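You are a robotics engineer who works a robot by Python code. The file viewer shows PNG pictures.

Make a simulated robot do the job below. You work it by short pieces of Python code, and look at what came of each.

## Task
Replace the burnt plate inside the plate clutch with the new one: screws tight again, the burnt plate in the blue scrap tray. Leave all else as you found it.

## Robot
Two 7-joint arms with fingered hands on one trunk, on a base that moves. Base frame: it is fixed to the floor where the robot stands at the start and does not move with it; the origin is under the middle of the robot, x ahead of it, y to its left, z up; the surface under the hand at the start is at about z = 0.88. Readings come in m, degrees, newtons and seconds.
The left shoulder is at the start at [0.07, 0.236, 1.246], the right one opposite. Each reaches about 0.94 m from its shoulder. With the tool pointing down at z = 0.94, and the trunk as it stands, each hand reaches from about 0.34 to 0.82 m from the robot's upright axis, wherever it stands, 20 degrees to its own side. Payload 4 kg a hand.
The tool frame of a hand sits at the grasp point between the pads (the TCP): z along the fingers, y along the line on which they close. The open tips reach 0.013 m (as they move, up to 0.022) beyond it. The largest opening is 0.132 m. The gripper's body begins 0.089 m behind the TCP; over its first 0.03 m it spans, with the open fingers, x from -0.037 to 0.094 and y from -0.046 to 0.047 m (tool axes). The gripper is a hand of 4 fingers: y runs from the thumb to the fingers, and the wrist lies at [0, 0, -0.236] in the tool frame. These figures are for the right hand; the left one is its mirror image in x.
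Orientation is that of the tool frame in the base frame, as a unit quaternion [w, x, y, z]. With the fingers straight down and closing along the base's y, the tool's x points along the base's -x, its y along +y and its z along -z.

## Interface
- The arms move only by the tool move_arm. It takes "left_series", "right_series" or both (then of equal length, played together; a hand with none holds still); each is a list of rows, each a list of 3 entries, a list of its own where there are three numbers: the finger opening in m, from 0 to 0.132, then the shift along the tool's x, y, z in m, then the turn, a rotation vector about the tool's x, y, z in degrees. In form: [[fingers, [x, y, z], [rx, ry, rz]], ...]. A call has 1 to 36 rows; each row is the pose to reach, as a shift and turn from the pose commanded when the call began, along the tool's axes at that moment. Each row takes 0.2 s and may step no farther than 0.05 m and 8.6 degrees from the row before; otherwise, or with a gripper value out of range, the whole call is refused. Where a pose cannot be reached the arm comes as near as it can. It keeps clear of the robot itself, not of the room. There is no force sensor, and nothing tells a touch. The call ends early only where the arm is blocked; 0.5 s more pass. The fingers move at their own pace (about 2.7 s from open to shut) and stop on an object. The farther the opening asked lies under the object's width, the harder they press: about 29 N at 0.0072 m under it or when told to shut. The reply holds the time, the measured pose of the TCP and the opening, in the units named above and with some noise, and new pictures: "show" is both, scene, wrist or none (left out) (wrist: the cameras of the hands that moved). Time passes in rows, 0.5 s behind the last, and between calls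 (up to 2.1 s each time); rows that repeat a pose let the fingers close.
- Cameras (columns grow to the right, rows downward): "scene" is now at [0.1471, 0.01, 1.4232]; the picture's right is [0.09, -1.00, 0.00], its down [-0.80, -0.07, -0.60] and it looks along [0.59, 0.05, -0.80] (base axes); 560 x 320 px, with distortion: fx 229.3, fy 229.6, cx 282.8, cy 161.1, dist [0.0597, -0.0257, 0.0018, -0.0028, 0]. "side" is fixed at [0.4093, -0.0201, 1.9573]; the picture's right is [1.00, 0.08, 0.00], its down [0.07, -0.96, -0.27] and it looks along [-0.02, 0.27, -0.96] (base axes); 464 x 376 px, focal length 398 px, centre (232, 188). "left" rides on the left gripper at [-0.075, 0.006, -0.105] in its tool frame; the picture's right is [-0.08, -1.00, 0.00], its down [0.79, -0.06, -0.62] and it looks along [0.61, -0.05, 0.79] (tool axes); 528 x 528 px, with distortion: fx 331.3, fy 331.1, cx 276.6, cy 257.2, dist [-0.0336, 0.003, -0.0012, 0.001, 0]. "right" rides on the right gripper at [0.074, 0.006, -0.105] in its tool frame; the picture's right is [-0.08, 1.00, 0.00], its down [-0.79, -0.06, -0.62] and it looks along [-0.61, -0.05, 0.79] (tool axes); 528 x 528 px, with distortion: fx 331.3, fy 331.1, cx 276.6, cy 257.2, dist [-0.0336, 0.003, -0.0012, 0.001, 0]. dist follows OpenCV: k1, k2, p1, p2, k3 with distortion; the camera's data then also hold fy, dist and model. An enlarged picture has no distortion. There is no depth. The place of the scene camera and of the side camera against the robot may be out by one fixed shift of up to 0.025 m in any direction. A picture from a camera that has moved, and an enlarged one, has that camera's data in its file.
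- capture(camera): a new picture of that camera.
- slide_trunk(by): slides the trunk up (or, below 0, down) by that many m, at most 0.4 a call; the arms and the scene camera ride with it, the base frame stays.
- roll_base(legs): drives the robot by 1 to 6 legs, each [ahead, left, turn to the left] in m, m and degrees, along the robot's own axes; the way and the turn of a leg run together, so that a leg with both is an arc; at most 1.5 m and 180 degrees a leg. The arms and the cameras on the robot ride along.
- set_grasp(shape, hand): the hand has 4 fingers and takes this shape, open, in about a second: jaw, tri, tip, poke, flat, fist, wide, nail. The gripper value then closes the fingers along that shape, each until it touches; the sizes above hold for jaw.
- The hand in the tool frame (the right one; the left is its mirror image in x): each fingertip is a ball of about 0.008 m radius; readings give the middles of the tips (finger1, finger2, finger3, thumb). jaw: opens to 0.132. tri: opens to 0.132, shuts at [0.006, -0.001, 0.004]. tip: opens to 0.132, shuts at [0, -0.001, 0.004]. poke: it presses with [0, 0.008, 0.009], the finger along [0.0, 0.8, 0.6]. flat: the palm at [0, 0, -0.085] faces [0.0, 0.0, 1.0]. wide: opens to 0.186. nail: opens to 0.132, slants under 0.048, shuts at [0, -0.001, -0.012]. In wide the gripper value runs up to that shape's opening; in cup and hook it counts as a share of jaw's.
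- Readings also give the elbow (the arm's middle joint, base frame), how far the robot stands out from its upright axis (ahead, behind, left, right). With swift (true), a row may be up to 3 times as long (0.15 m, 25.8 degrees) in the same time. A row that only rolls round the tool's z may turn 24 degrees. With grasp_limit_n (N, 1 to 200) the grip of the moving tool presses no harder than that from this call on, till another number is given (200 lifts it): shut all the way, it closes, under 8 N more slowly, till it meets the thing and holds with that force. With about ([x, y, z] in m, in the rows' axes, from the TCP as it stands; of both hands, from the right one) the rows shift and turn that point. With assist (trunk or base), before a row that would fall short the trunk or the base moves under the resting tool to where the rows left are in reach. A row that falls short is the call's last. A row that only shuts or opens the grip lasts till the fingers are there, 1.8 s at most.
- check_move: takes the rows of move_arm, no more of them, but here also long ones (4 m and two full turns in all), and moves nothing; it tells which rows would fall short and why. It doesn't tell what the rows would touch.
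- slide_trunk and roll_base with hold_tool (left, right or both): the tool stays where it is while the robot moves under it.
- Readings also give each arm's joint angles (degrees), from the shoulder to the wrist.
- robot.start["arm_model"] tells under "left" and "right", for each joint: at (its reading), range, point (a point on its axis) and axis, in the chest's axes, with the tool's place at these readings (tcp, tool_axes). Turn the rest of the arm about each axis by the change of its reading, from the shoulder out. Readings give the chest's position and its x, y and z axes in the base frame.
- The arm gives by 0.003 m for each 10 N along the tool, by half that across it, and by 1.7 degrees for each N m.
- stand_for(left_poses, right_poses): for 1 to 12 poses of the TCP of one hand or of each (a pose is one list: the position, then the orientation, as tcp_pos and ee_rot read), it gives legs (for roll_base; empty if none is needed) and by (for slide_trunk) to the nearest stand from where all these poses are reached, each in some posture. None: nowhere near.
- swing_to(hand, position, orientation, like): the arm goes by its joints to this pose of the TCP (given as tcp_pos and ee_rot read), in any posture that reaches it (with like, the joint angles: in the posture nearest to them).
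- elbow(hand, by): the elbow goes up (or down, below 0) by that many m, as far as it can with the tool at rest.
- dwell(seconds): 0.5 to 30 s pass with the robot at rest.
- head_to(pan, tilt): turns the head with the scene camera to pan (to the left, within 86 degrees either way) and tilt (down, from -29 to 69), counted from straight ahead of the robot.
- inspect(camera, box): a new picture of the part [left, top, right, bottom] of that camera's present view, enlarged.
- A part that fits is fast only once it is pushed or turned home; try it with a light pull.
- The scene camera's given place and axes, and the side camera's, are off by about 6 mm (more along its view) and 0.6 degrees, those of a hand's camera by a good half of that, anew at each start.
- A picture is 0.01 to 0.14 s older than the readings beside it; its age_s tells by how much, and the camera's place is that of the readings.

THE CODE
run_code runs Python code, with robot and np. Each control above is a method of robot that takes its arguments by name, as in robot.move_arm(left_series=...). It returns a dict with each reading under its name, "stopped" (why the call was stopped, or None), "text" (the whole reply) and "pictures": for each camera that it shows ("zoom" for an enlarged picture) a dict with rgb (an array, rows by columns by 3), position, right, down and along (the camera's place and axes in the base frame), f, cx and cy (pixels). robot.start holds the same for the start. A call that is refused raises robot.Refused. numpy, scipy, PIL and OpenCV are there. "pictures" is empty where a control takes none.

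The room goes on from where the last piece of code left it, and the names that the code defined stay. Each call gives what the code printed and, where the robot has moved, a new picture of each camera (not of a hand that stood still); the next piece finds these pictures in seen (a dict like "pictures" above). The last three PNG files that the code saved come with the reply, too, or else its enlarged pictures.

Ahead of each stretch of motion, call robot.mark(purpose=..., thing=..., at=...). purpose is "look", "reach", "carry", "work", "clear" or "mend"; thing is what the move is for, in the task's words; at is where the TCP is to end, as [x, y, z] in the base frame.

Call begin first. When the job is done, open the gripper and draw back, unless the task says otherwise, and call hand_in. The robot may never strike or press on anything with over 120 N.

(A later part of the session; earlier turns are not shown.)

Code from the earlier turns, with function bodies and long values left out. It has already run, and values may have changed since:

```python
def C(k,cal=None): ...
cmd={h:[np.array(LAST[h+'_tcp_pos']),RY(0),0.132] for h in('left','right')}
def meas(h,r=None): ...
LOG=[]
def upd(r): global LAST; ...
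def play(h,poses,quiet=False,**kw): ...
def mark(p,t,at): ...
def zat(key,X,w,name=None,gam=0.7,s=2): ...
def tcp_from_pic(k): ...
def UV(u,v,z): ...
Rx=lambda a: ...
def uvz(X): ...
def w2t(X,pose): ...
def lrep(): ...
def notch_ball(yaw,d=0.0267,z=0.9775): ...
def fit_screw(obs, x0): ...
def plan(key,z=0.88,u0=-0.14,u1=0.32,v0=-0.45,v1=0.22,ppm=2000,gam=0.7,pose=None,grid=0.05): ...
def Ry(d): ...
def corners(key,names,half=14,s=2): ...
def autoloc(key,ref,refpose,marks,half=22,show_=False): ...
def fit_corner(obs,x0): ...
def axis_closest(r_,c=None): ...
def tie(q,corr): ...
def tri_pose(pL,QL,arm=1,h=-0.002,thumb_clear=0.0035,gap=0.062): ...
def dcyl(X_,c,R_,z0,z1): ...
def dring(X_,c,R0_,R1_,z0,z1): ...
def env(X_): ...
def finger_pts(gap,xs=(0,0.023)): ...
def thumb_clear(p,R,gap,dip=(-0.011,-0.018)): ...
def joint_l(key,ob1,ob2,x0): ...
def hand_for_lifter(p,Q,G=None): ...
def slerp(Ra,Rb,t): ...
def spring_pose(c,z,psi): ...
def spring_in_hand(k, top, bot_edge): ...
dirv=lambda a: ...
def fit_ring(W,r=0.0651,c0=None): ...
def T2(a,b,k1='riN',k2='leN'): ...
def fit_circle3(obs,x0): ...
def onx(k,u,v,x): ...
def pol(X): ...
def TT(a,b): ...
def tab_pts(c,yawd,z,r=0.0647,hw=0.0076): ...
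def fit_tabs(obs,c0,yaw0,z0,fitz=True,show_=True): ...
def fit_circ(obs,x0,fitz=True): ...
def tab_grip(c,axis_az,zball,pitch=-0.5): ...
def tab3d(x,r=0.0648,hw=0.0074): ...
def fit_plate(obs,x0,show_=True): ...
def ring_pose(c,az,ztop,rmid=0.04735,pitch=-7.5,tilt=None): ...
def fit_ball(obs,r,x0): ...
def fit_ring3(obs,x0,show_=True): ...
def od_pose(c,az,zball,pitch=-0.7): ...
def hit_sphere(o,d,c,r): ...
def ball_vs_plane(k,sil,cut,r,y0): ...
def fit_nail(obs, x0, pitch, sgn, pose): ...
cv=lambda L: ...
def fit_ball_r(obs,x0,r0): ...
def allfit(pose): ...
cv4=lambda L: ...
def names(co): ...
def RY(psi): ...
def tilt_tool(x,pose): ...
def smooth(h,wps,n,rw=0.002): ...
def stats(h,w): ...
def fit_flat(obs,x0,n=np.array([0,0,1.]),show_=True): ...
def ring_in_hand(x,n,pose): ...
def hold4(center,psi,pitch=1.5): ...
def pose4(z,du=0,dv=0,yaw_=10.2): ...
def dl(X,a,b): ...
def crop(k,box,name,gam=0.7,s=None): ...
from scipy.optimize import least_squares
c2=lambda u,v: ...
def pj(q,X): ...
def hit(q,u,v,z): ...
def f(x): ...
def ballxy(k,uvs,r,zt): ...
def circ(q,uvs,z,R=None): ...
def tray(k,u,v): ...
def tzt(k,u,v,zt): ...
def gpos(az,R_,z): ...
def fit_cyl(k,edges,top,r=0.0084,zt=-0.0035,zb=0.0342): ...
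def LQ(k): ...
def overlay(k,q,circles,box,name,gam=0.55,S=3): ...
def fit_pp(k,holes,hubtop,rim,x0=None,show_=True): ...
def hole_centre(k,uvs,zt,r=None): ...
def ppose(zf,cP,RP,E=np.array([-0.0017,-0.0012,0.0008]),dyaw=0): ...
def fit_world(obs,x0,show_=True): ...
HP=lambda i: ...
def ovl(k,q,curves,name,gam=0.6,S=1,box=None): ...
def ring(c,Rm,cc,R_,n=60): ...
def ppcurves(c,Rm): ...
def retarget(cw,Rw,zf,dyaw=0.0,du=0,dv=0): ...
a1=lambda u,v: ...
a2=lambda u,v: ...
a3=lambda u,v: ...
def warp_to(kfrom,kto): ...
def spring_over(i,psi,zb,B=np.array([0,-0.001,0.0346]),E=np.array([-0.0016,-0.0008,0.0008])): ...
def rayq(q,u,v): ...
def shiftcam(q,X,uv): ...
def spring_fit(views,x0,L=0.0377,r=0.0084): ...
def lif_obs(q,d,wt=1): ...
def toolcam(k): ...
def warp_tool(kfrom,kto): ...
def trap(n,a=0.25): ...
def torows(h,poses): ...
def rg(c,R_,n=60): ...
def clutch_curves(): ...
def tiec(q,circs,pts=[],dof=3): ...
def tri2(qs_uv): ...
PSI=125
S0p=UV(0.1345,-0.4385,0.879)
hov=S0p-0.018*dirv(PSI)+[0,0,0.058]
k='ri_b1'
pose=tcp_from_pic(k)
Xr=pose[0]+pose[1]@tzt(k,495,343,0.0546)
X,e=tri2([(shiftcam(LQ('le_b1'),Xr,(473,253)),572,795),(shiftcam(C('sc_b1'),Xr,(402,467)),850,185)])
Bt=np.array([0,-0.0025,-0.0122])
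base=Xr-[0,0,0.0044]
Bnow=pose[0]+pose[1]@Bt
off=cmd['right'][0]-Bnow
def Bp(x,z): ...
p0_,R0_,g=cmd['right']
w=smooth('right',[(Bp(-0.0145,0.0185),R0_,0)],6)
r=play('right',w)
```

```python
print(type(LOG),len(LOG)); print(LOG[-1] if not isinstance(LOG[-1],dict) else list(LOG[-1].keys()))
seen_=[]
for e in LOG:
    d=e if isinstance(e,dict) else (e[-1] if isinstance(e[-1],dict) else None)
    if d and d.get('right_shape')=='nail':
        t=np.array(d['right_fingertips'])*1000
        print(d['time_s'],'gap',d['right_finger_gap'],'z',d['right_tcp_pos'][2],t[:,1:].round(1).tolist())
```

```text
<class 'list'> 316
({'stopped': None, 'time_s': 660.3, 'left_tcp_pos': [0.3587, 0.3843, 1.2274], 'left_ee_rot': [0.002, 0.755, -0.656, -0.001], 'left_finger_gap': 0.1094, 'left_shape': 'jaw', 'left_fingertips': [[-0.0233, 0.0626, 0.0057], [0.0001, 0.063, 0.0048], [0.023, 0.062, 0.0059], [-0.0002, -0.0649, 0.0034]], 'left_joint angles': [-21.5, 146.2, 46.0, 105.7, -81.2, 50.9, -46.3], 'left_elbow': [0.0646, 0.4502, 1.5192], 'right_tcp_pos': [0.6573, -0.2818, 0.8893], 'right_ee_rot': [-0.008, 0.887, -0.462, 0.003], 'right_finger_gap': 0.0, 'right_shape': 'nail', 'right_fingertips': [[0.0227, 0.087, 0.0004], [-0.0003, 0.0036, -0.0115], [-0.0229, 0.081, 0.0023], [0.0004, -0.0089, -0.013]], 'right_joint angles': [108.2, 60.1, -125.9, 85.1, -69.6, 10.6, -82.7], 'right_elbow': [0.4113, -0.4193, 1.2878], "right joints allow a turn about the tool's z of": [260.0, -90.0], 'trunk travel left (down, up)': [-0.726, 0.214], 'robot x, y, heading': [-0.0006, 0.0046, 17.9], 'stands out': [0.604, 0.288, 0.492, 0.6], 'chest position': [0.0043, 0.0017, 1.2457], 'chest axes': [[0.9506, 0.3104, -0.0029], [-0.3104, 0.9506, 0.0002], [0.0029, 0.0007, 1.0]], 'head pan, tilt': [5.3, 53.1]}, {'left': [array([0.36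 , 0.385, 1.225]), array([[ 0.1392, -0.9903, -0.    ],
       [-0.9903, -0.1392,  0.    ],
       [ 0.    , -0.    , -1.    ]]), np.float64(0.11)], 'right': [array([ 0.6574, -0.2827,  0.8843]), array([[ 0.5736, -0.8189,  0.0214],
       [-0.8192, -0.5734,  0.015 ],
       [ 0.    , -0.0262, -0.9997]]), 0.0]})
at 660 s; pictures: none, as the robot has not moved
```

```python
for d,c in LOG:
    if d.get('right_shape')=='nail':
        t=np.array(d['right_fingertips'])*1000
        print(d['time_s'],'gap',d['right_finger_gap'],'cmd',round(float(c['right'][2]),4),'z',d['right_tcp_pos'][2],'cz',round(c['right'][0][2],4),t[:,1:].round(1).tolist())
```

```text
111.9 gap 0.1314 cmd 0.05 z 1.0153 cz 1.0158 [[102.4, -11.9], [72.6, 6.8], [101.2, -11.1], [-73.2, 4.5]]
114.8 gap 0.0379 cmd 0.038 z 1.0153 cz 1.0158 [[101.0, -10.3], [26.5, -11.2], [99.9, -10.2], [-28.9, -12.2]]
117.1 gap 0.0843 cmd 0.132 z 1.129 cz 1.128 [[101.0, -10.3], [52.3, 4.3], [99.9, -10.2], [-53.0, 3.8]]
120.3 gap 0.1321 cmd 0.132 z 1.1288 cz 1.128 [[101.0, -10.3], [73.5, 4.9], [99.9, -10.2], [-76.1, 4.2]]
121.2 gap 0.1321 cmd 0.132 z 1.1287 cz 1.128 [[101.0, -10.3], [73.5, 4.9], [99.9, -10.2], [-76.1, 4.2]]
123.2 gap 0.1321 cmd 0.132 z 1.1288 cz 1.128 [[101.0, -10.3], [73.5, 4.9], [99.9, -10.2], [-76.1, 4.2]]
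218.0 gap 0.1312 cmd 0.04 z 1.0264 cz 1.025 [[102.8, -12.0], [72.8, 5.7], [101.4, -11.7], [-72.6, 5.1]]
220.1 gap 0.0392 cmd 0.024 z 1.0051 cz 1.005 [[102.8, -12.0], [21.1, -10.5], [101.4, -11.7], [-30.0, -12.5]]
221.7 gap 0.0241 cmd 0.024 z 0.9779 cz 0.9777 [[101.0, -9.8], [19.6, -10.6], [101.4, -11.7], [-21.6, -12.6]]
224.5 gap 0.0057 cmd 0.0 z 0.982 cz 0.9803 [[90.9, -2.5], [8.7, -11.0], [93.9, -5.4], [-13.5, -13.0]]
225.6 gap 0.0017 cmd 0.0 z 0.987 cz 0.9863 [[90.6, -4.2], [4.3, -14.0], [92.9, -3.9], [-11.3, -13.6]]
228.8 gap 0.0338 cmd 0.035 z 0.9548 cz 0.954 [[102.6, -12.0], [25.9, -10.2], [102.9, -12.0], [-26.9, -12.0]]
231.7 gap 0.0171 cmd 0.017 z 0.965 cz 0.9638 [[102.6, -12.0], [16.9, -9.3], [101.9, -12.1], [-18.8, -12.1]]
234.1 gap 0.0123 cmd 0.0138 z 0.967 cz 0.9668 [[99.2, -9.0], [13.9, -11.4], [98.7, -9.8], [-15.3, -11.8]]
235.3 gap 0.0124 cmd 0.0138 z 0.9665 cz 0.9668 [[99.9, -10.2], [13.9, -11.4], [100.9, -10.8], [-15.3, -11.8]]
238.6 gap 0.0375 cmd 0.04 z 0.959 cz 0.9588 [[101.0, -11.7], [28.3, -9.7], [100.9, -10.8], [-29.9, -12.8]]
241.4 gap 0.075 cmd 0.075 z 1.0074 cz 1.006 [[101.0, -11.7], [45.8, 4.4], [100.9, -10.8], [-47.9, 2.9]]
380.8 gap 0.1313 cmd 0.132 z 0.9699 cz 0.9703 [[100.4, -11.0], [73.7, 6.2], [99.9, -11.4], [-74.8, 3.2]]
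384.3 gap 0.0252 cmd 0.024 z 0.9645 cz 0.9633 [[98.8, -9.5], [19.2, -10.6], [99.1, -8.4], [-22.7, -13.6]]
385.6 gap 0.0241 cmd 0.024 z 0.9551 cz 0.9545 [[98.1, -9.0], [20.5, -10.7], [97.9, -8.2], [-21.8, -11.9]]
387.9 gap 0.0046 cmd 0.0 z 0.9549 cz 0.9542 [[85.9, -0.2], [9.2, -9.7], [88.3, 0.1], [-15.8, -12.0]]
388.9 gap 0.0046 cmd 0.0 z 0.9601 cz 0.9602 [[76.7, 4.3], [9.2, -9.7], [86.5, -0.2], [-15.8, -12.0]]
390.2 gap 0.0051 cmd 0.0 z 0.9649 cz 0.9642 [[76.7, 4.3], [8.3, -12.8], [86.5, -0.2], [-15.1, -11.1]]
391.5 gap 0.0015 cmd 0.0 z 0.9728 cz 0.9722 [[76.7, 4.3], [5.4, -12.7], [86.5, -0.2], [-10.1, -14.2]]
399.1 gap 0.1307 cmd 0.132 z 0.9994 cz 0.997 [[102.9, -11.5], [73.1, 4.5], [96.2, -6.6], [-74.7, 3.2]]
400.6 gap 0.1307 cmd 0.132 z 0.9675 cz 0.9661 [[102.9, -11.5], [73.1, 4.5], [96.2, -6.6], [-74.7, 3.2]]
402.5 gap 0.1307 cmd 0.132 z 0.9674 cz 0.9662 [[102.9, -11.5], [73.1, 4.5], [96.2, -6.6], [-74.7, 3.2]]
403.5 gap 0.1307 cmd 0.132 z 0.9593 cz 0.9593 [[102.9, -11.5], [73.1, 4.5], [96.2, -6.6], [-74.7, 3.2]]
405.9 gap 0.1282 cmd 0.118 z 0.9645 cz 0.9647 [[78.5, 2.6], [71.6, 6.0], [85.1, 0.8], [-72.8, 3.9]]
407.5 gap 0.1283 cmd 0.118 z 0.9758 cz 0.9747 [[78.5, 2.6], [71.6, 6.0], [83.9, 1.9], [-72.8, 3.9]]
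415.1 gap 0.1287 cmd 0.118 z 0.941 cz 0.94 [[78.5, 2.6], [71.6, 6.0], [85.0, 1.1], [-71.8, 4.0]]
417.7 gap 0.1303 cmd 0.132 z 0.9057 cz 0.9038 [[78.5, 2.6], [73.3, 5.0], [85.0, 1.1], [-73.5, 3.5]]
421.5 gap 0.076 cmd 0.077 z 0.9169 cz 0.913 [[102.3, -10.3], [46.6, 5.3], [101.0, -9.4], [-48.1, 4.2]]
422.7 gap 0.0793 cmd 0.077 z 0.9158 cz 0.9138 [[102.7, -11.7], [47.8, 6.6], [101.0, -9.4], [-48.1, 4.2]]
426.7 gap 0.1158 cmd 0.116 z 0.9198 cz 0.9188 [[102.7, -11.7], [66.4, 6.1], [101.0, -11.2], [-68.2, 4.3]]
428.4 gap 0.1158 cmd 0.116 z 0.9044 cz 0.904 [[102.7, -11.7], [66.4, 6.1], [101.0, -11.2], [-68.2, 4.3]]
430.4 gap 0.0982 cmd 0.098 z 0.9051 cz 0.9038 [[87.1, 0.0], [53.6, 6.1], [85.5, 0.0], [-59.1, 4.1]]
432.3 gap 0.0966 cmd 0.098 z 0.9126 cz 0.9118 [[89.5, -2.1], [53.5, 5.1], [88.5, -1.8], [-57.8, 4.0]]
436.5 gap 0.1167 cmd 0.116 z 0.9056 cz 0.9041 [[98.1, -8.4], [66.4, 5.1], [102.3, -11.6], [-68.3, 2.5]]
437.4 gap 0.117 cmd 0.116 z 0.9057 cz 0.9041 [[98.9, -8.8], [66.4, 5.1], [101.6, -10.0], [-68.3, 2.5]]
439.3 gap 0.1044 cmd 0.104 z 0.906 cz 0.9041 [[86.2, -0.6], [58.9, 6.5], [90.4, -1.8], [-59.8, 4.2]]
440.6 gap 0.1036 cmd 0.104 z 0.916 cz 0.9141 [[83.9, 0.7], [59.9, 6.4], [87.0, -0.5], [-60.9, 4.3]]
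442.1 gap 0.1027 cmd 0.104 z 0.9298 cz 0.9291 [[96.2, -7.6], [60.2, 4.7], [95.0, -6.8], [-60.9, 4.3]]
443.2 gap 0.1018 cmd 0.099 z 0.9327 cz 0.9311 [[86.6, -1.4], [57.8, 5.6], [88.3, -0.7], [-59.7, 3.6]]
449.0 gap 0.1018 cmd 0.099 z 0.9278 cz 0.927 [[82.7, 1.1], [57.8, 5.6], [82.9, 1.0], [-59.7, 3.6]]
451.0 gap 0.1014 cmd 0.099 z 0.9065 cz 0.902 [[82.7, 1.1], [58.0, 5.4], [82.9, 1.0], [-59.7, 3.6]]
453.3 gap 0.1182 cmd 0.118 z 0.8977 cz 0.8968 [[100.8, -10.6], [66.7, 5.4], [102.6, -11.9], [-68.8, 4.2]]
456.0 gap 0.1318 cmd 0.132 z 0.8996 cz 0.8978 [[101.4, -11.9], [73.8, 4.4], [103.4, -12.1], [-76.2, 4.3]]
458.2 gap 0.1274 cmd 0.118 z 0.8988 cz 0.8967 [[87.6, -0.6], [69.9, 6.4], [89.0, -0.6], [-72.6, 4.3]]
459.5 gap 0.1274 cmd 0.118 z 0.9079 cz 0.9057 [[77.9, 3.3], [69.9, 6.4], [80.8, 2.9], [-72.6, 4.3]]
465.2 gap 0.128 cmd 0.118 z 0.9672 cz 0.9655 [[77.9, 3.3], [70.2, 6.4], [76.8, 3.8], [-72.6, 4.3]]
467.9 gap 0.1254 cmd 0.118 z 0.9472 cz 0.9452 [[77.9, 3.3], [67.3, 5.7], [76.8, 3.8], [-71.5, 4.4]]
470.1 gap 0.1298 cmd 0.132 z 0.9459 cz 0.9444 [[77.9, 3.3], [70.5, 5.3], [76.8, 3.8], [-73.2, 4.3]]
471.4 gap 0.1317 cmd 0.132 z 0.9754 cz 0.9744 [[98.8, -9.4], [73.1, 5.1], [98.5, -9.0], [-75.0, 3.8]]
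474.9 gap 0.0784 cmd 0.079 z 0.9067 cz 0.9053 [[97.6, -7.9], [46.4, 4.9], [98.8, -9.2], [-49.6, 3.7]]
476.0 gap 0.0789 cmd 0.079 z 0.8966 cz 0.8933 [[97.6, -7.9], [48.8, 5.4], [98.8, -9.2], [-48.6, 4.2]]
477.7 gap 0.0817 cmd 0.079 z 0.8957 cz 0.8933 [[97.6, -7.9], [48.3, 5.9], [98.8, -9.2], [-48.6, 4.2]]
480.8 gap 0.029 cmd 0.028 z 0.8856 cz 0.885 [[100.3, -9.8], [22.4, -11.2], [100.3, -10.5], [-24.2, -12.6]]
482.7 gap 0.0283 cmd 0.028 z 0.8791 cz 0.877 [[101.8, -12.5], [22.4, -11.2], [100.8, -11.4], [-24.2, -12.6]]
484.7 gap 0.0142 cmd 0.0 z 0.8781 cz 0.8755 [[100.2, -9.9], [13.5, -11.2], [99.8, -9.2], [-19.6, -12.2]]
485.4 gap 0.0141 cmd 0.0 z 0.8798 cz 0.8755 [[96.6, -6.6], [13.5, -11.2], [96.3, -7.2], [-19.6, -12.2]]
486.7 gap 0.0135 cmd 0.0 z 0.8942 cz 0.8935 [[89.2, -1.2], [13.5, -11.2], [85.2, 1.0], [-19.4, -10.8]]
492.9 gap 0.0132 cmd 0.0 z 0.96 cz 0.9593 [[89.2, -1.2], [13.8, -10.2], [88.0, -1.2], [-19.4, -10.8]]
494.8 gap 0.0132 cmd 0.0 z 0.9472 cz 0.9463 [[89.2, -1.2], [13.8, -10.2], [88.0, -1.2], [-19.4, -10.8]]
496.9 gap 0.0215 cmd 0.022 z 0.945 cz 0.9447 [[100.1, -9.6], [18.9, -9.8], [97.4, -8.1], [-21.4, -13.3]]
503.6 gap 0.1323 cmd 0.132 z 0.932 cz 0.93 [[100.8, -10.7], [74.0, 5.8], [97.4, -8.1], [-77.0, 3.6]]
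505.5 gap 0.1323 cmd 0.132 z 0.9028 cz 0.9017 [[100.8, -10.7], [74.0, 5.8], [97.4, -8.1], [-77.0, 3.6]]
507.0 gap 0.1281 cmd 0.118 z 0.9043 cz 0.9019 [[90.4, -1.8], [70.0, 5.4], [90.2, -1.9], [-73.0, 4.2]]
508.9 gap 0.1286 cmd 0.118 z 0.9363 cz 0.9339 [[86.5, -0.4], [70.0, 5.4], [79.3, 3.8], [-73.0, 4.2]]
512.2 gap 0.1285 cmd 0.118 z 0.9203 cz 0.9185 [[86.5, -0.4], [70.0, 5.4], [79.3, 3.8], [-73.0, 4.2]]
514.3 gap 0.1313 cmd 0.132 z 0.9012 cz 0.9003 [[89.8, -2.6], [73.3, 5.7], [81.0, 2.4], [-75.2, 4.3]]
652.8 gap 0.1306 cmd 0.132 z 1.0158 cz 1.0151 [[98.0, -8.3], [72.9, 5.1], [102.3, -12.4], [-74.3, 3.5]]
658.7 gap 0.0 cmd 0.0 z 0.9383 cz 0.937 [[88.9, -2.6], [3.6, -11.5], [88.1, -1.3], [-8.9, -13.0]]
660.3 gap 0.0 cmd 0.0 z 0.8893 cz 0.8843 [[87.0, 0.4], [3.6, -11.5], [81.0, 2.3], [-8.9, -13.0]]
at 660 s; pictures: none, as the robot has not moved
```

```python
def notch(kl,ks,ul,us,sl,ss):
    X,e=tri2([(shiftcam(LQ(kl),Xr,sl),*ul),(shiftcam(C(ks),Xr,ss),*us)]); d=X-base
    return np.round([d@dirv(PSI)*1000,d@dirv(PSI+90)*1000,d[2]*1000],1),e
print('before',notch('le_b1','sc_b1',(572,795),(850,185),(473,253),(402,467)))
print('now',notch('le_b2','sc_b2',(572,588),(658,284),(500,422),(503,380)))
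Xn=pose[0]+pose[1]@np.array([-0.0029,-0.0023,-0.0039]); d=Bnow-base; print('ball line before',np.round([d@dirv(PSI)*1000,d@dirv(PSI+90)*1000,d[2]*1000],1))
```

```text
before (array([-16.6,   0.9,  62.8]), [array([-0.1, -0.1]), array([ 0.1, -0.1])])
now (array([-9.8, -2. , 14.7]), [array([-1.5, -2. ]), array([ 1.4, -1.9])])
ball line before [-19.6   0.9  71.2]
at 660 s; pictures: none, as the robot has not moved
```

```python
p0_,R0_,g=cmd['right']
Bc=p0_+R0_@Bt
R1=RY(PSI)@Rx(-6)
B1=Bc+0.0015*dirv(PSI+90)-0.001*dirv(PSI)+[0,0,0.0005]
w=[]
for s,dz in ((0.3,0.003),(0.7,0.002),(1,0.0005),(1,0)):
    R=RY(PSI)@Rx(1.5-7.5*s); w.append((Bc+(B1-Bc)*s+[0,0,dz]-R@Bt,R,0))
mark('reach','screw',w[-1][0])
r=play('right',w)
zat('le_b3',S0p+[0,0,0.012],30,'b.png',0.7); zat('sc_b3',S0p+[0,0,0.012],30,'c.png',0.7)
```

```text
right t 661.6 pos [ 0.6544 -0.2851  0.8863] yaw 125.0 err mm [-1.0127  0.205   1.0691] rot err [ 0.03 -0.29  0.03] gap 0.0 stopped None
   tips [[0.0227, 0.087, 0.0004], [-0.0003, 0.0036, -0.0115], [-0.0233, 0.0779, 0.0047], [0.0004, -0.0089, -0.013]] j [106.6, 53.9, -127.2, 78.5, -74.3, 14.6, -84.2] chest [0.0042, 0.001, 1.2465]
at 662 s; pictures: scene, right, side, b.png, c.png
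```

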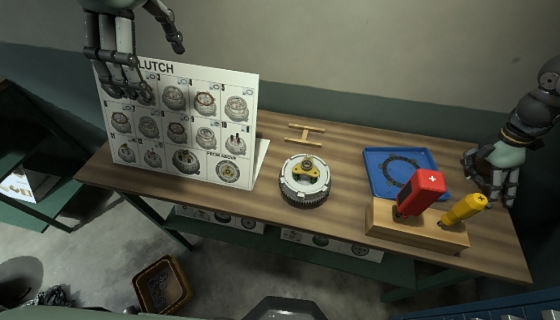

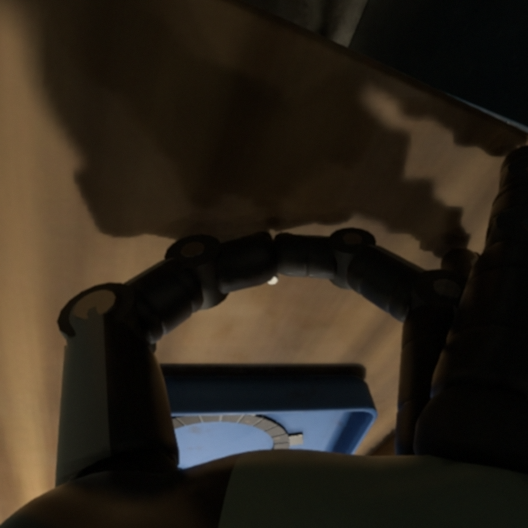

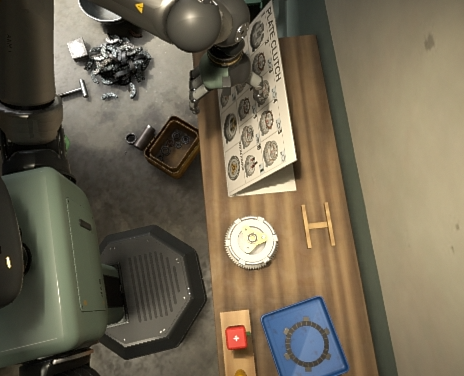

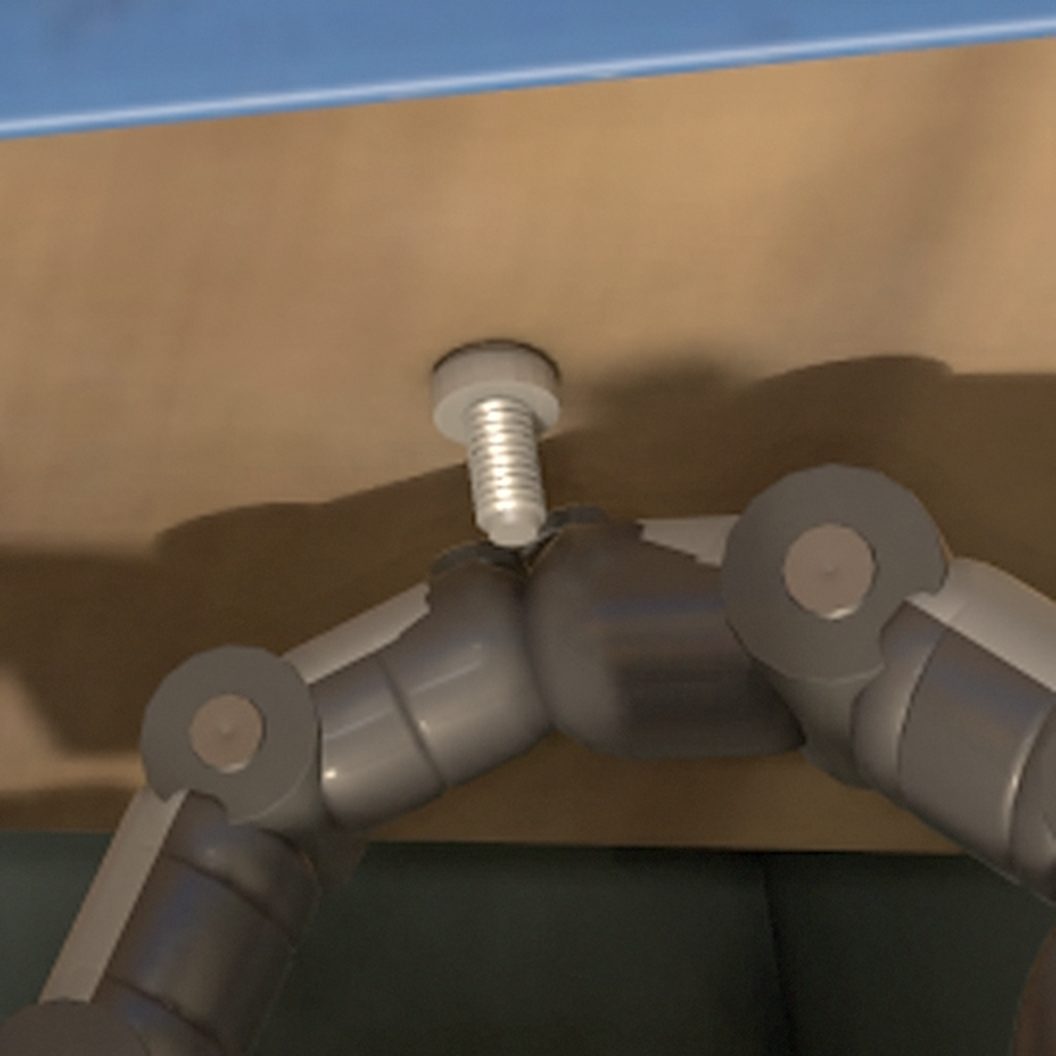

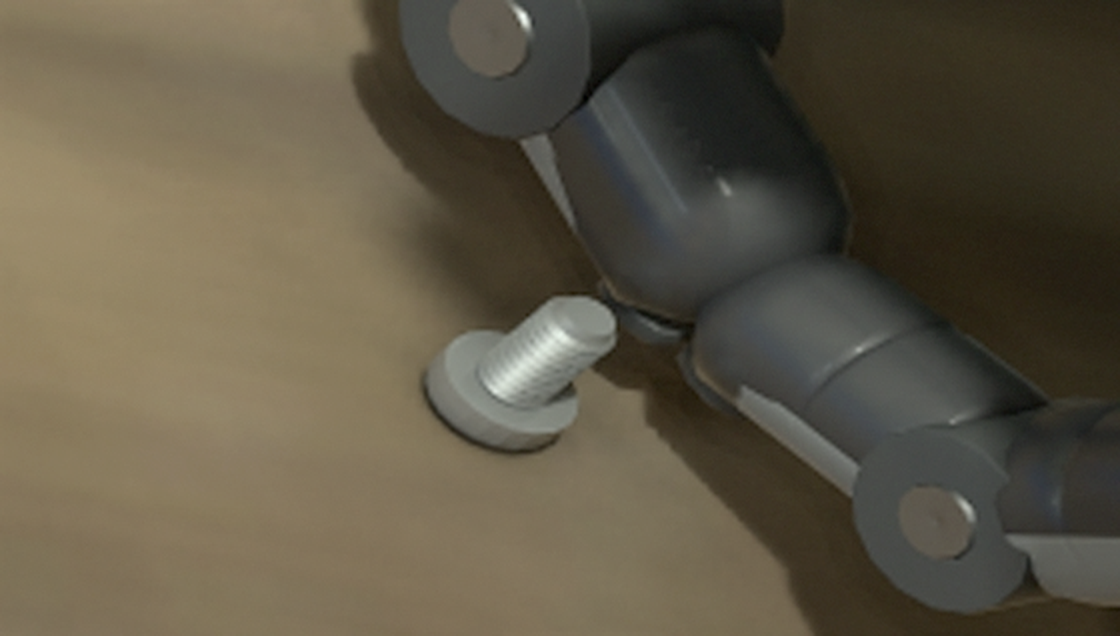

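```python
nn,e=notch('le_b3','sc_b3',(524,560),(684,340),(497,413),(510,380)); print(nn,e)
Rc=cmd['right'][1]
dB=Rc@(Bt-np.array([-0.0029,-0.0023,-0.0039]))
Bm=nn+1000*np.array([dB@dirv(PSI),dB@dirv(PSI+90),dB[2]]); print('ball line',Bm)
```

```text
[-11.3   2.   11.2] [array([-2.2, -2.8]), array([ 2. , -2.7])]
ball line [-14.2      0.9335  19.4336]
at 662 s; pictures: none, as the robot has not moved
```

```python
p0_,R0_,g=cmd['right']
def at_(x,z,y=0): return p0_+((x-Bm[0])*dirv(PSI)+(y-Bm[1])*dirv(PSI+90)+np.array([0,0,z-Bm[2]]))/1000
path=[(-11.5,18.7,0.3),(-9,18.7,0),(-6.5,19.3,0),(-4,20.2,0),(-1.5,21.1,0),(1,21.9,0),(3.5,22.5,0),(6,23,0),(8.5,23.3,0),(11,23.6,0),(13,25,0),(14,30,0),(12,42,0),(9,55,0),(8,60,0)]
w=[(at_(*q),R0_,0) for q in path]
mark('work','screw',w[-1][0])
r=play('right',w)
zat('ri_b4',S0p+0.012*dirv(PSI),170,'a.png',0.55)
zat('le_b4',S0p+[0,0,0.012],50,'b.png',0.7); zat('sc_b4',S0p+[0,0,0.012],50,'c.png',0.7)
```

```text
right t 664.9 pos [ 0.6426 -0.2648  0.9263] yaw 125.0 err mm [-0.844   1.7844  0.5028] rot err [ 0.03 -0.29  0.03] gap 0.0 stopped None
   tips [[0.0227, 0.087, 0.0004], [-0.0003, 0.0036, -0.0115], [-0.0233, 0.0779, 0.0047], [0.0004, -0.0089, -0.013]] j [110.8, 54.7, -124.7, 83.7, -79.7, 14.5, -81.0] chest [0.0044, 0.0013, 1.2465]
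at 665 s; pictures: scene, right, side, a.png, b.png, c.png
```

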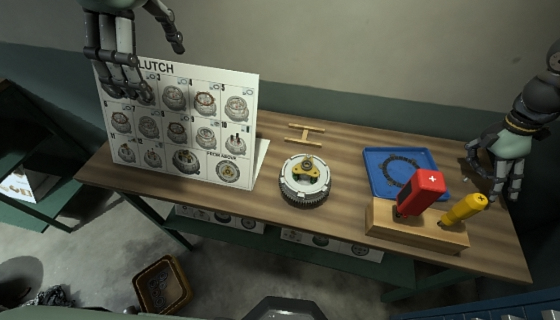

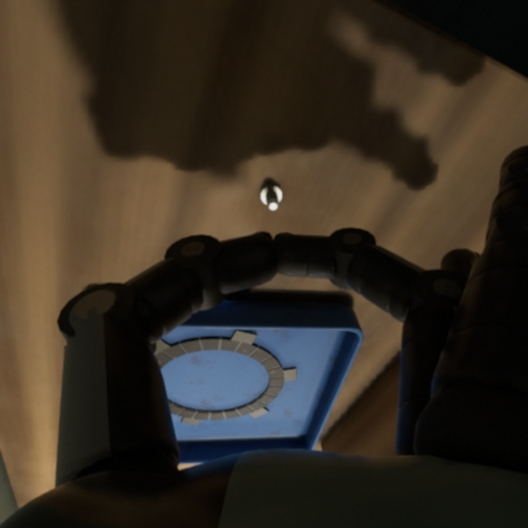

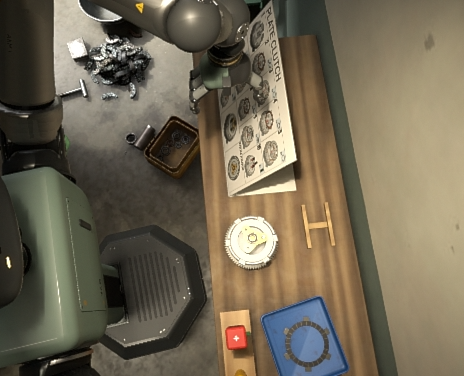

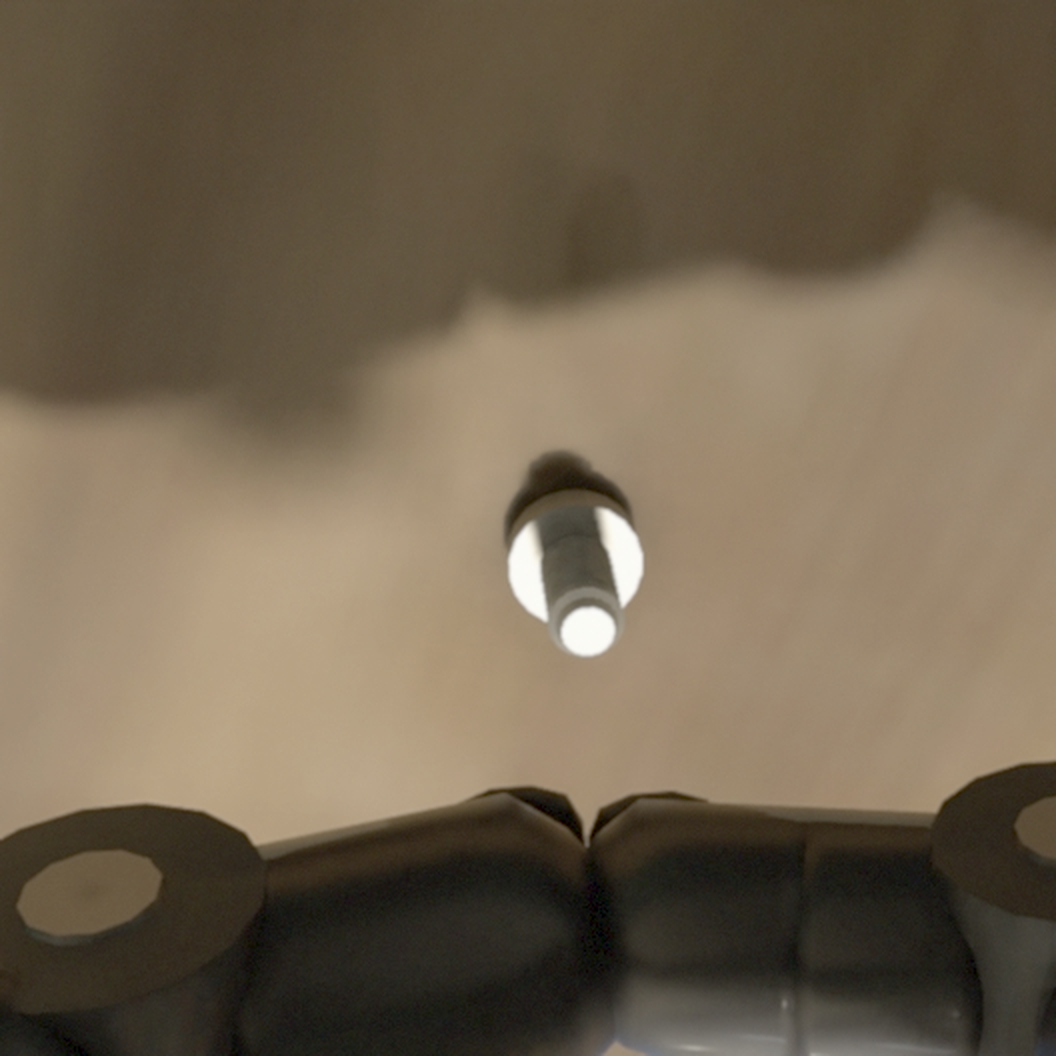

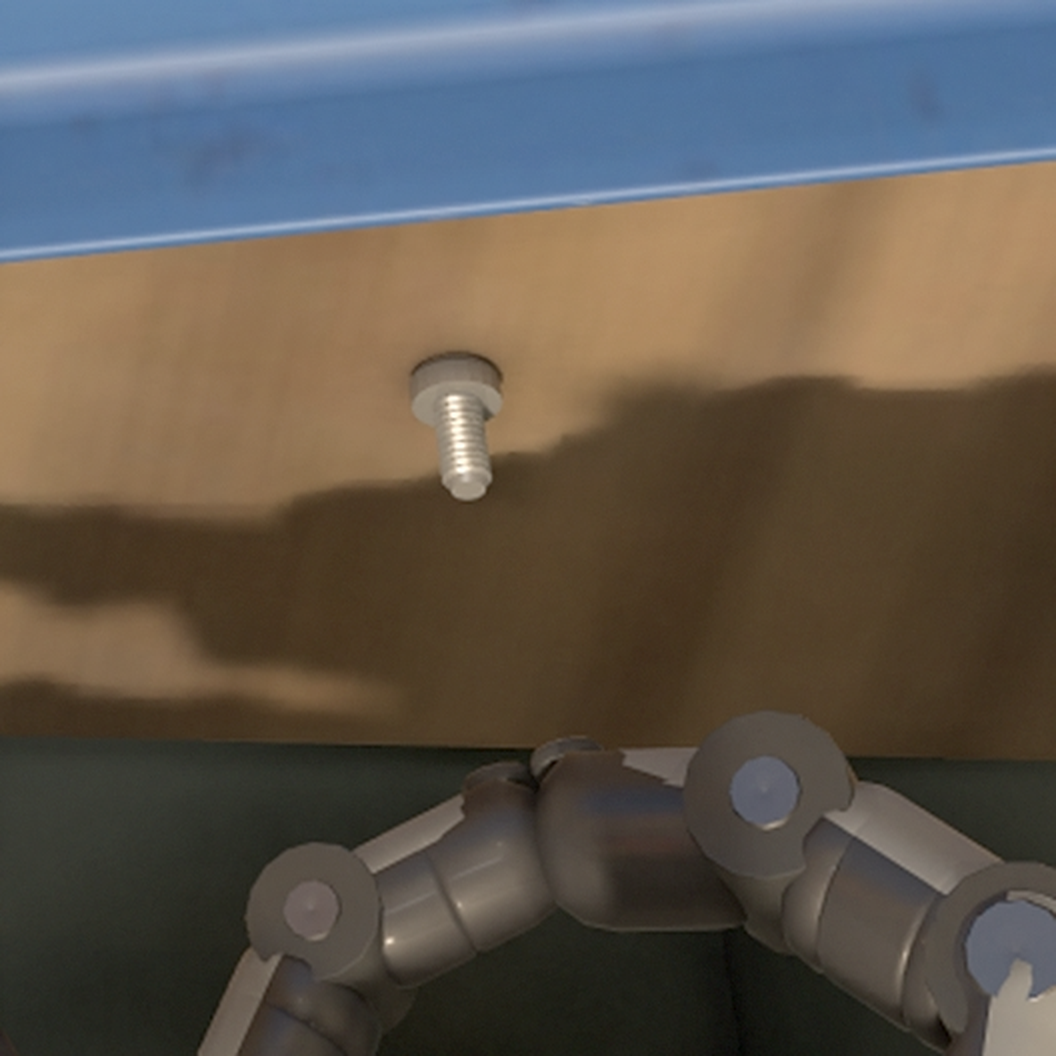

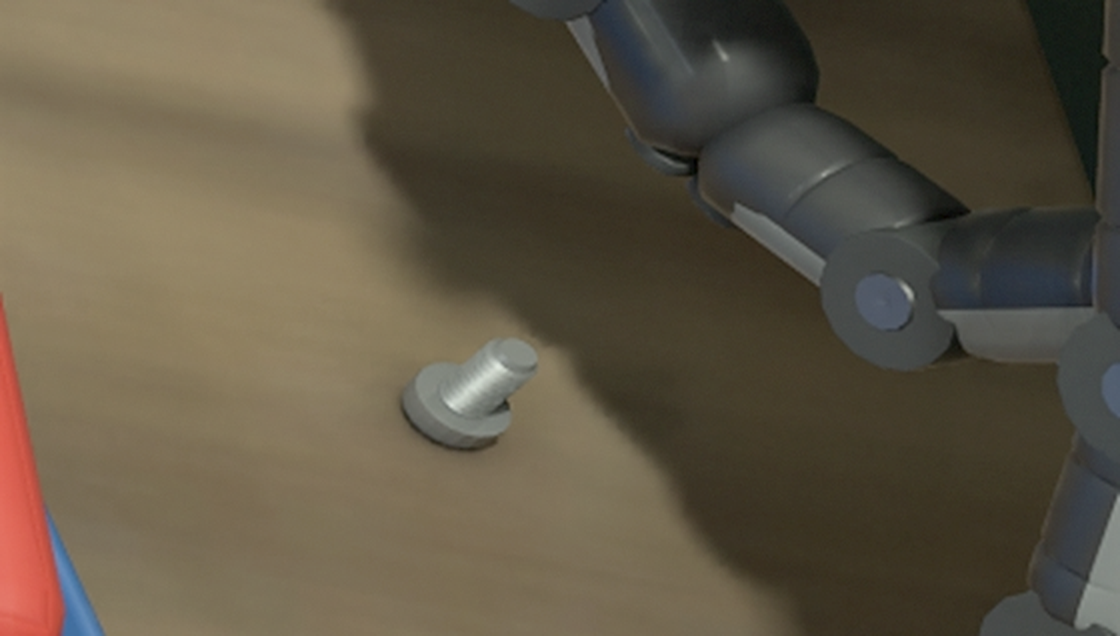

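```python
k='ri_b4'; pose=tcp_from_pic(k)
def on_size(k,c,a,b,D):
    z=0.04
    for _ in range(20):
        d=np.linalg.norm(tzt(k,*a,z)-tzt(k,*b,z)); o=tray(k,*c)[0][2]; z=o+(z-o)*D/d
    return tzt(k,*c,z)
xt=on_size(k,(576,566),(508,568),(644,564),0.011); print(xt*1000,uvz(pose[0]+pose[1]@xt))
Xr_new=hit(C(k),576,566,Xr[2]); print(uvz(Xr_new),(w2t(Xr_new,pose)*1000).round(1), 'moved',((Xr_new-Xr)@dirv(PSI)*1000).round(1),((Xr_new-Xr)@dirv(PSI+90)*1000).round(1))
print(uvz(hit(LQ('le_b4'),457,406,0.8834)),uvz(hit(LQ('le_b1'),473,253,0.8834)))
print(Ry(10)@np.array([0,0,1.]))
```

```text
[-3.4535 -4.1054 42.0851] [ 125.9 -427.9  883.6]
[ 125.6 -427.4  882.3] [-4.1 -4.2 43.3] moved 11.2 5.4
[ 125.6 -428.1  883.4] [ 131.6 -434.7  883.4]
[0.1736 0.     0.9848]
at 665 s; pictures: none, as the robot has not moved
```

```python
xt=np.array([-0.0038,-0.00415,0.0427])
pc,Rc,g=cmd['right']
Sc=pc+Rc@xt-[0,0,0.0044]      # foot of the screw, in commanded coordinates
print(Sc)
Bt2=np.array([0,-0.0015,-0.0115])
Ra=RY(PSI)@Rx(-3)@Ry(-18)
def poseB(B,R,g): return (B-R@Bt2,R,g)
w=smooth('right',[poseB(Sc+[0,0,0.040],RY(PSI)@Rx(-4)@Ry(-12),0.02),poseB(Sc+[0,0,0.0165],Ra,0.02)],9)
w=[(p,R,0.02) for p,R,g in w]
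mark('reach','screw',w[-1][0])
r=play('right',w,grasp_limit_n=3)
zat('ri_b5',meas('right')[0],120,'a.png',0.55)
S0p=np.array([*Xr_new[:2],0.879])
zat('le_b5',S0p+[0,0,0.012],30,'b.png',0.7); zat('sc_b5',S0p+[0,0,0.012],30,'c.png',0.7)
```

```text
[ 0.641  -0.2637  0.8785]
right t 667.0 pos [ 0.6356 -0.2609  0.8851] yaw 125.0 err mm [-1.6548  1.0409  0.9463] rot err [ 0.05 -0.11  0.04] gap 0.0191 stopped None
   tips [[0.0232, 0.0984, -0.0074], [-0.0006, 0.0179, -0.0104], [-0.0227, 0.1031, -0.0129], [-0.0002, -0.02, -0.0124]] j [102.0, 56.3, -123.2, 71.0, -73.7, 31.4, -92.9] chest [0.0045, 0.0011, 1.2465]
at 667 s; pictures: scene, right, side, a.png, b.png, c.png
```

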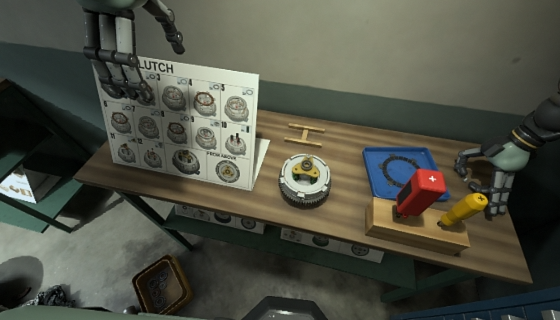

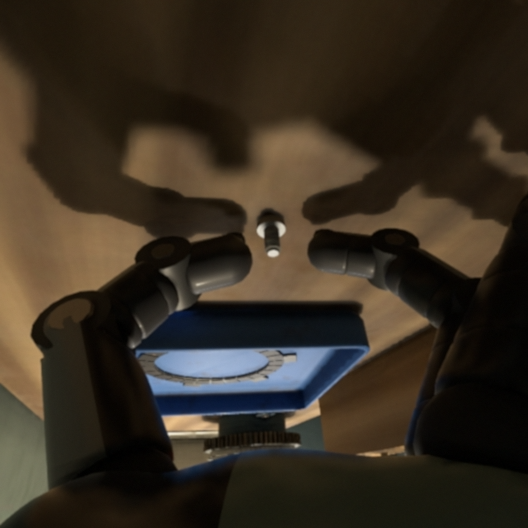

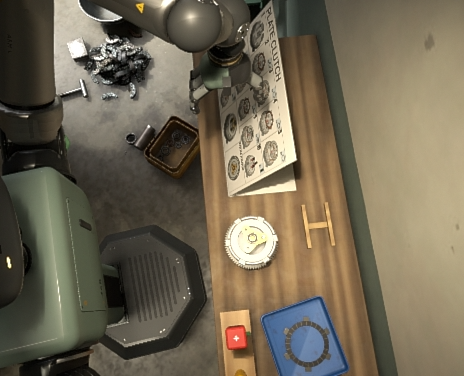

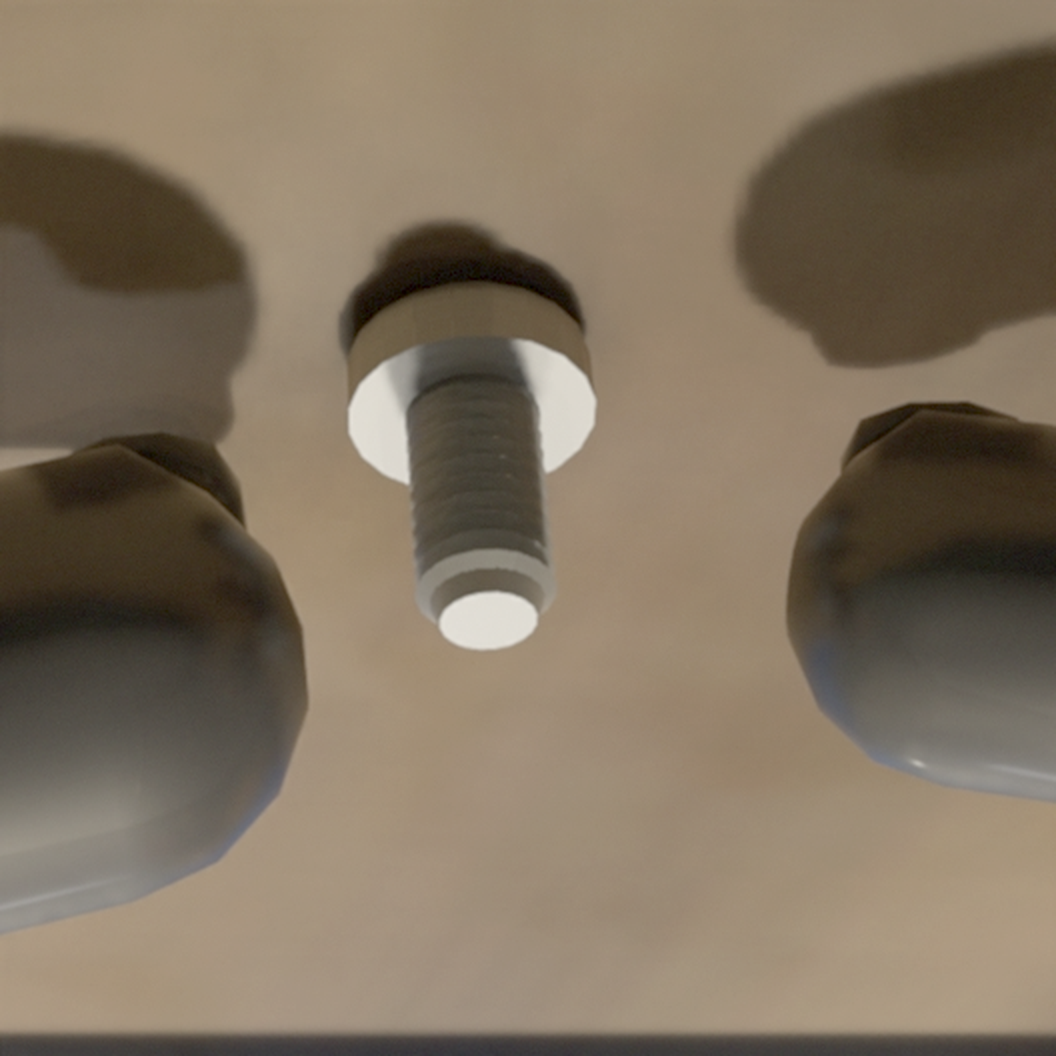

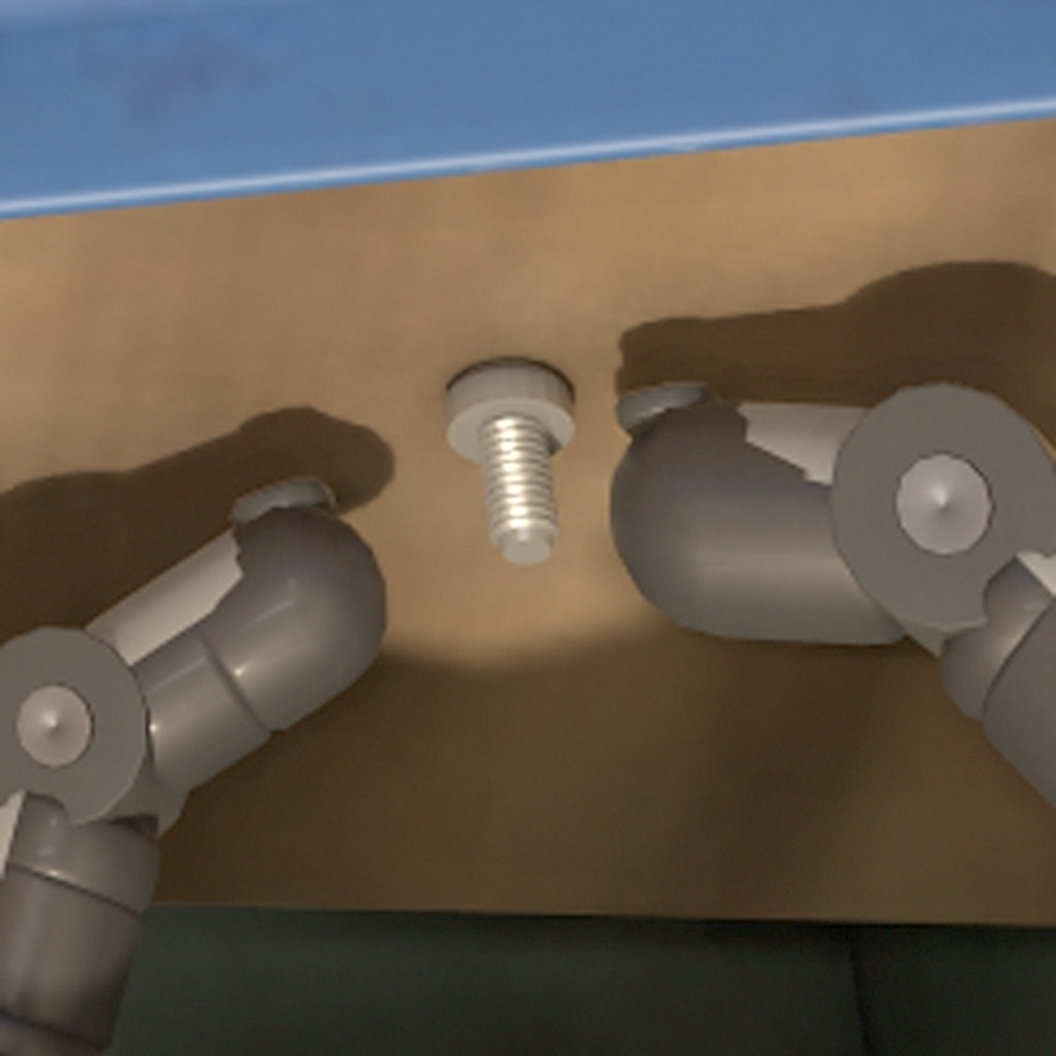

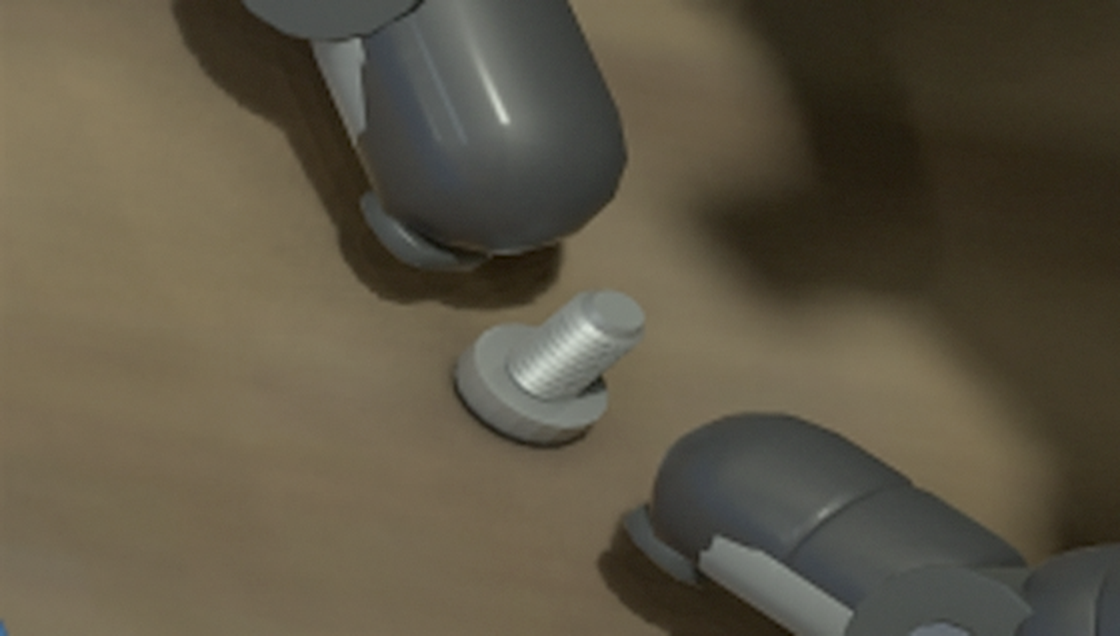

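```python
k='ri_b5'; pose=tcp_from_pic(k)
xt=on_size(k,(472,411),(349,420),(596,402),0.011); print('head underside in tool',(xt*1000).round(1))
Xs=pose[0]+pose[1]@xt; print(uvz(Xs))
def ball3(obs,r,x0):
    rs=[rayq(q,u,v) for q,uvs in obs for u,v in uvs]
    f=lambda x:[(np.linalg.norm(np.cross(x-o,d/np.linalg.norm(d)))-r)*1000 for o,d in rs]
    s=least_squares(f,x0,x_scale=1e-3); return s.x,np.round(s.fun,1)
qr=C(k); ql=shiftcam(LQ('le_b5'),Xs,(511,429)); qs=shiftcam(C('sc_b5'),Xs,(541,373))
th,e=ball3([(qr,[(307,690),(300,625),(280,795),(218,860),(268,555)]),(ql,[(611,520),(622,462),(640,590),(690,630)]),(qs,[(627,155),(612,200),(560,240),(500,252),(380,205)])],0.0093,pose[0]+pose[1]@[0,-0.02,-0.012]); print(e)
fi,e=ball3([(qr,[(787,610),(795,560),(820,705),(875,757)]),(ql,[(386,600),(372,555),(340,518),(365,660)]),(qs,[(654,490),(675,447),(720,420),(780,414)])],0.0082,pose[0]+pose[1]@[0,0.018,-0.01]); print(e)
rel=lambda X:np.round([(X-Xs)@dirv(PSI)*1000,(X-Xs)@dirv(PSI+90)*1000,(X-Xs)[2]*1000+4.4],1)
print('thumb',rel(th),(w2t(th,pose)*1000).round(1),'finger',rel(fi),(w2t(fi,pose)*1000).round(1))
Xt,e=tri2([(qr,488,620),(ql,526,549),(qs,613,314)]); print('tip',rel(Xt),e)
```

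```text
head underside in tool [ 2.9 -3.   1.4]
[ 126.9 -427.9  881.8]
[-0.2 -0.2  0.1  0.  -0.1 -0.1 -0.3 -0.   0.3  0.1  0.2  0.2  0.2  0.6]
[ 0.2 -0.   0.2  0.1  0.2  0.1 -0.  -0.3 -0.2 -0.1 -0.1 -0.1]
thumb [  0.8 -17.   16.3] [ -1.7 -19.4 -10.5] finger [ 1.2 21.  16.2] [-1.5 18.6 -8.4]
tip [ 0.5  0.1 15.3] [array([ 3.6, -1.2]), array([-1.8, -2.8]), array([ 1.1, -4. ])]
at 667 s; pictures: none, as the robot has not moved
```

```python
pc,Rc,g=cmd['right']
B0=pc+Rc@Bt2-0.0007*dirv(PSI)-0.002*dirv(PSI+90)+[0,0,-0.0008]
w=[poseB(B0,Rc,0.02),poseB(B0,Rc,0.0)]
n=10
for i in range(1,n+1):
    t=i/n; s=0.6*t+0.4*(3*t*t-2*t**3)
    R=RY(PSI)@Rx(-3-12*min(1,s*1.3))@Ry(-18+60*s)
    w.append(poseB(B0+0.004*s*dirv(PSI)+[0,0,0.0035*s+0.005*np.sin(np.pi*t)],R,0.0))
print(stats('right',w)); print(robot.check_move(right_series=torows('right',w))['text'])
```

```text
rows 12 max step 0.0023 max turn 7.39 max horiz acc 0.05
None
every row is in reach
right fingertips at the last pose, as now bent (base frame): [[0.574, -0.329, 0.937], [0.624, -0.271, 0.903], [0.543, -0.305, 0.911], [0.654, -0.249, 0.894]]
at 667 s; pictures: scene, side
```

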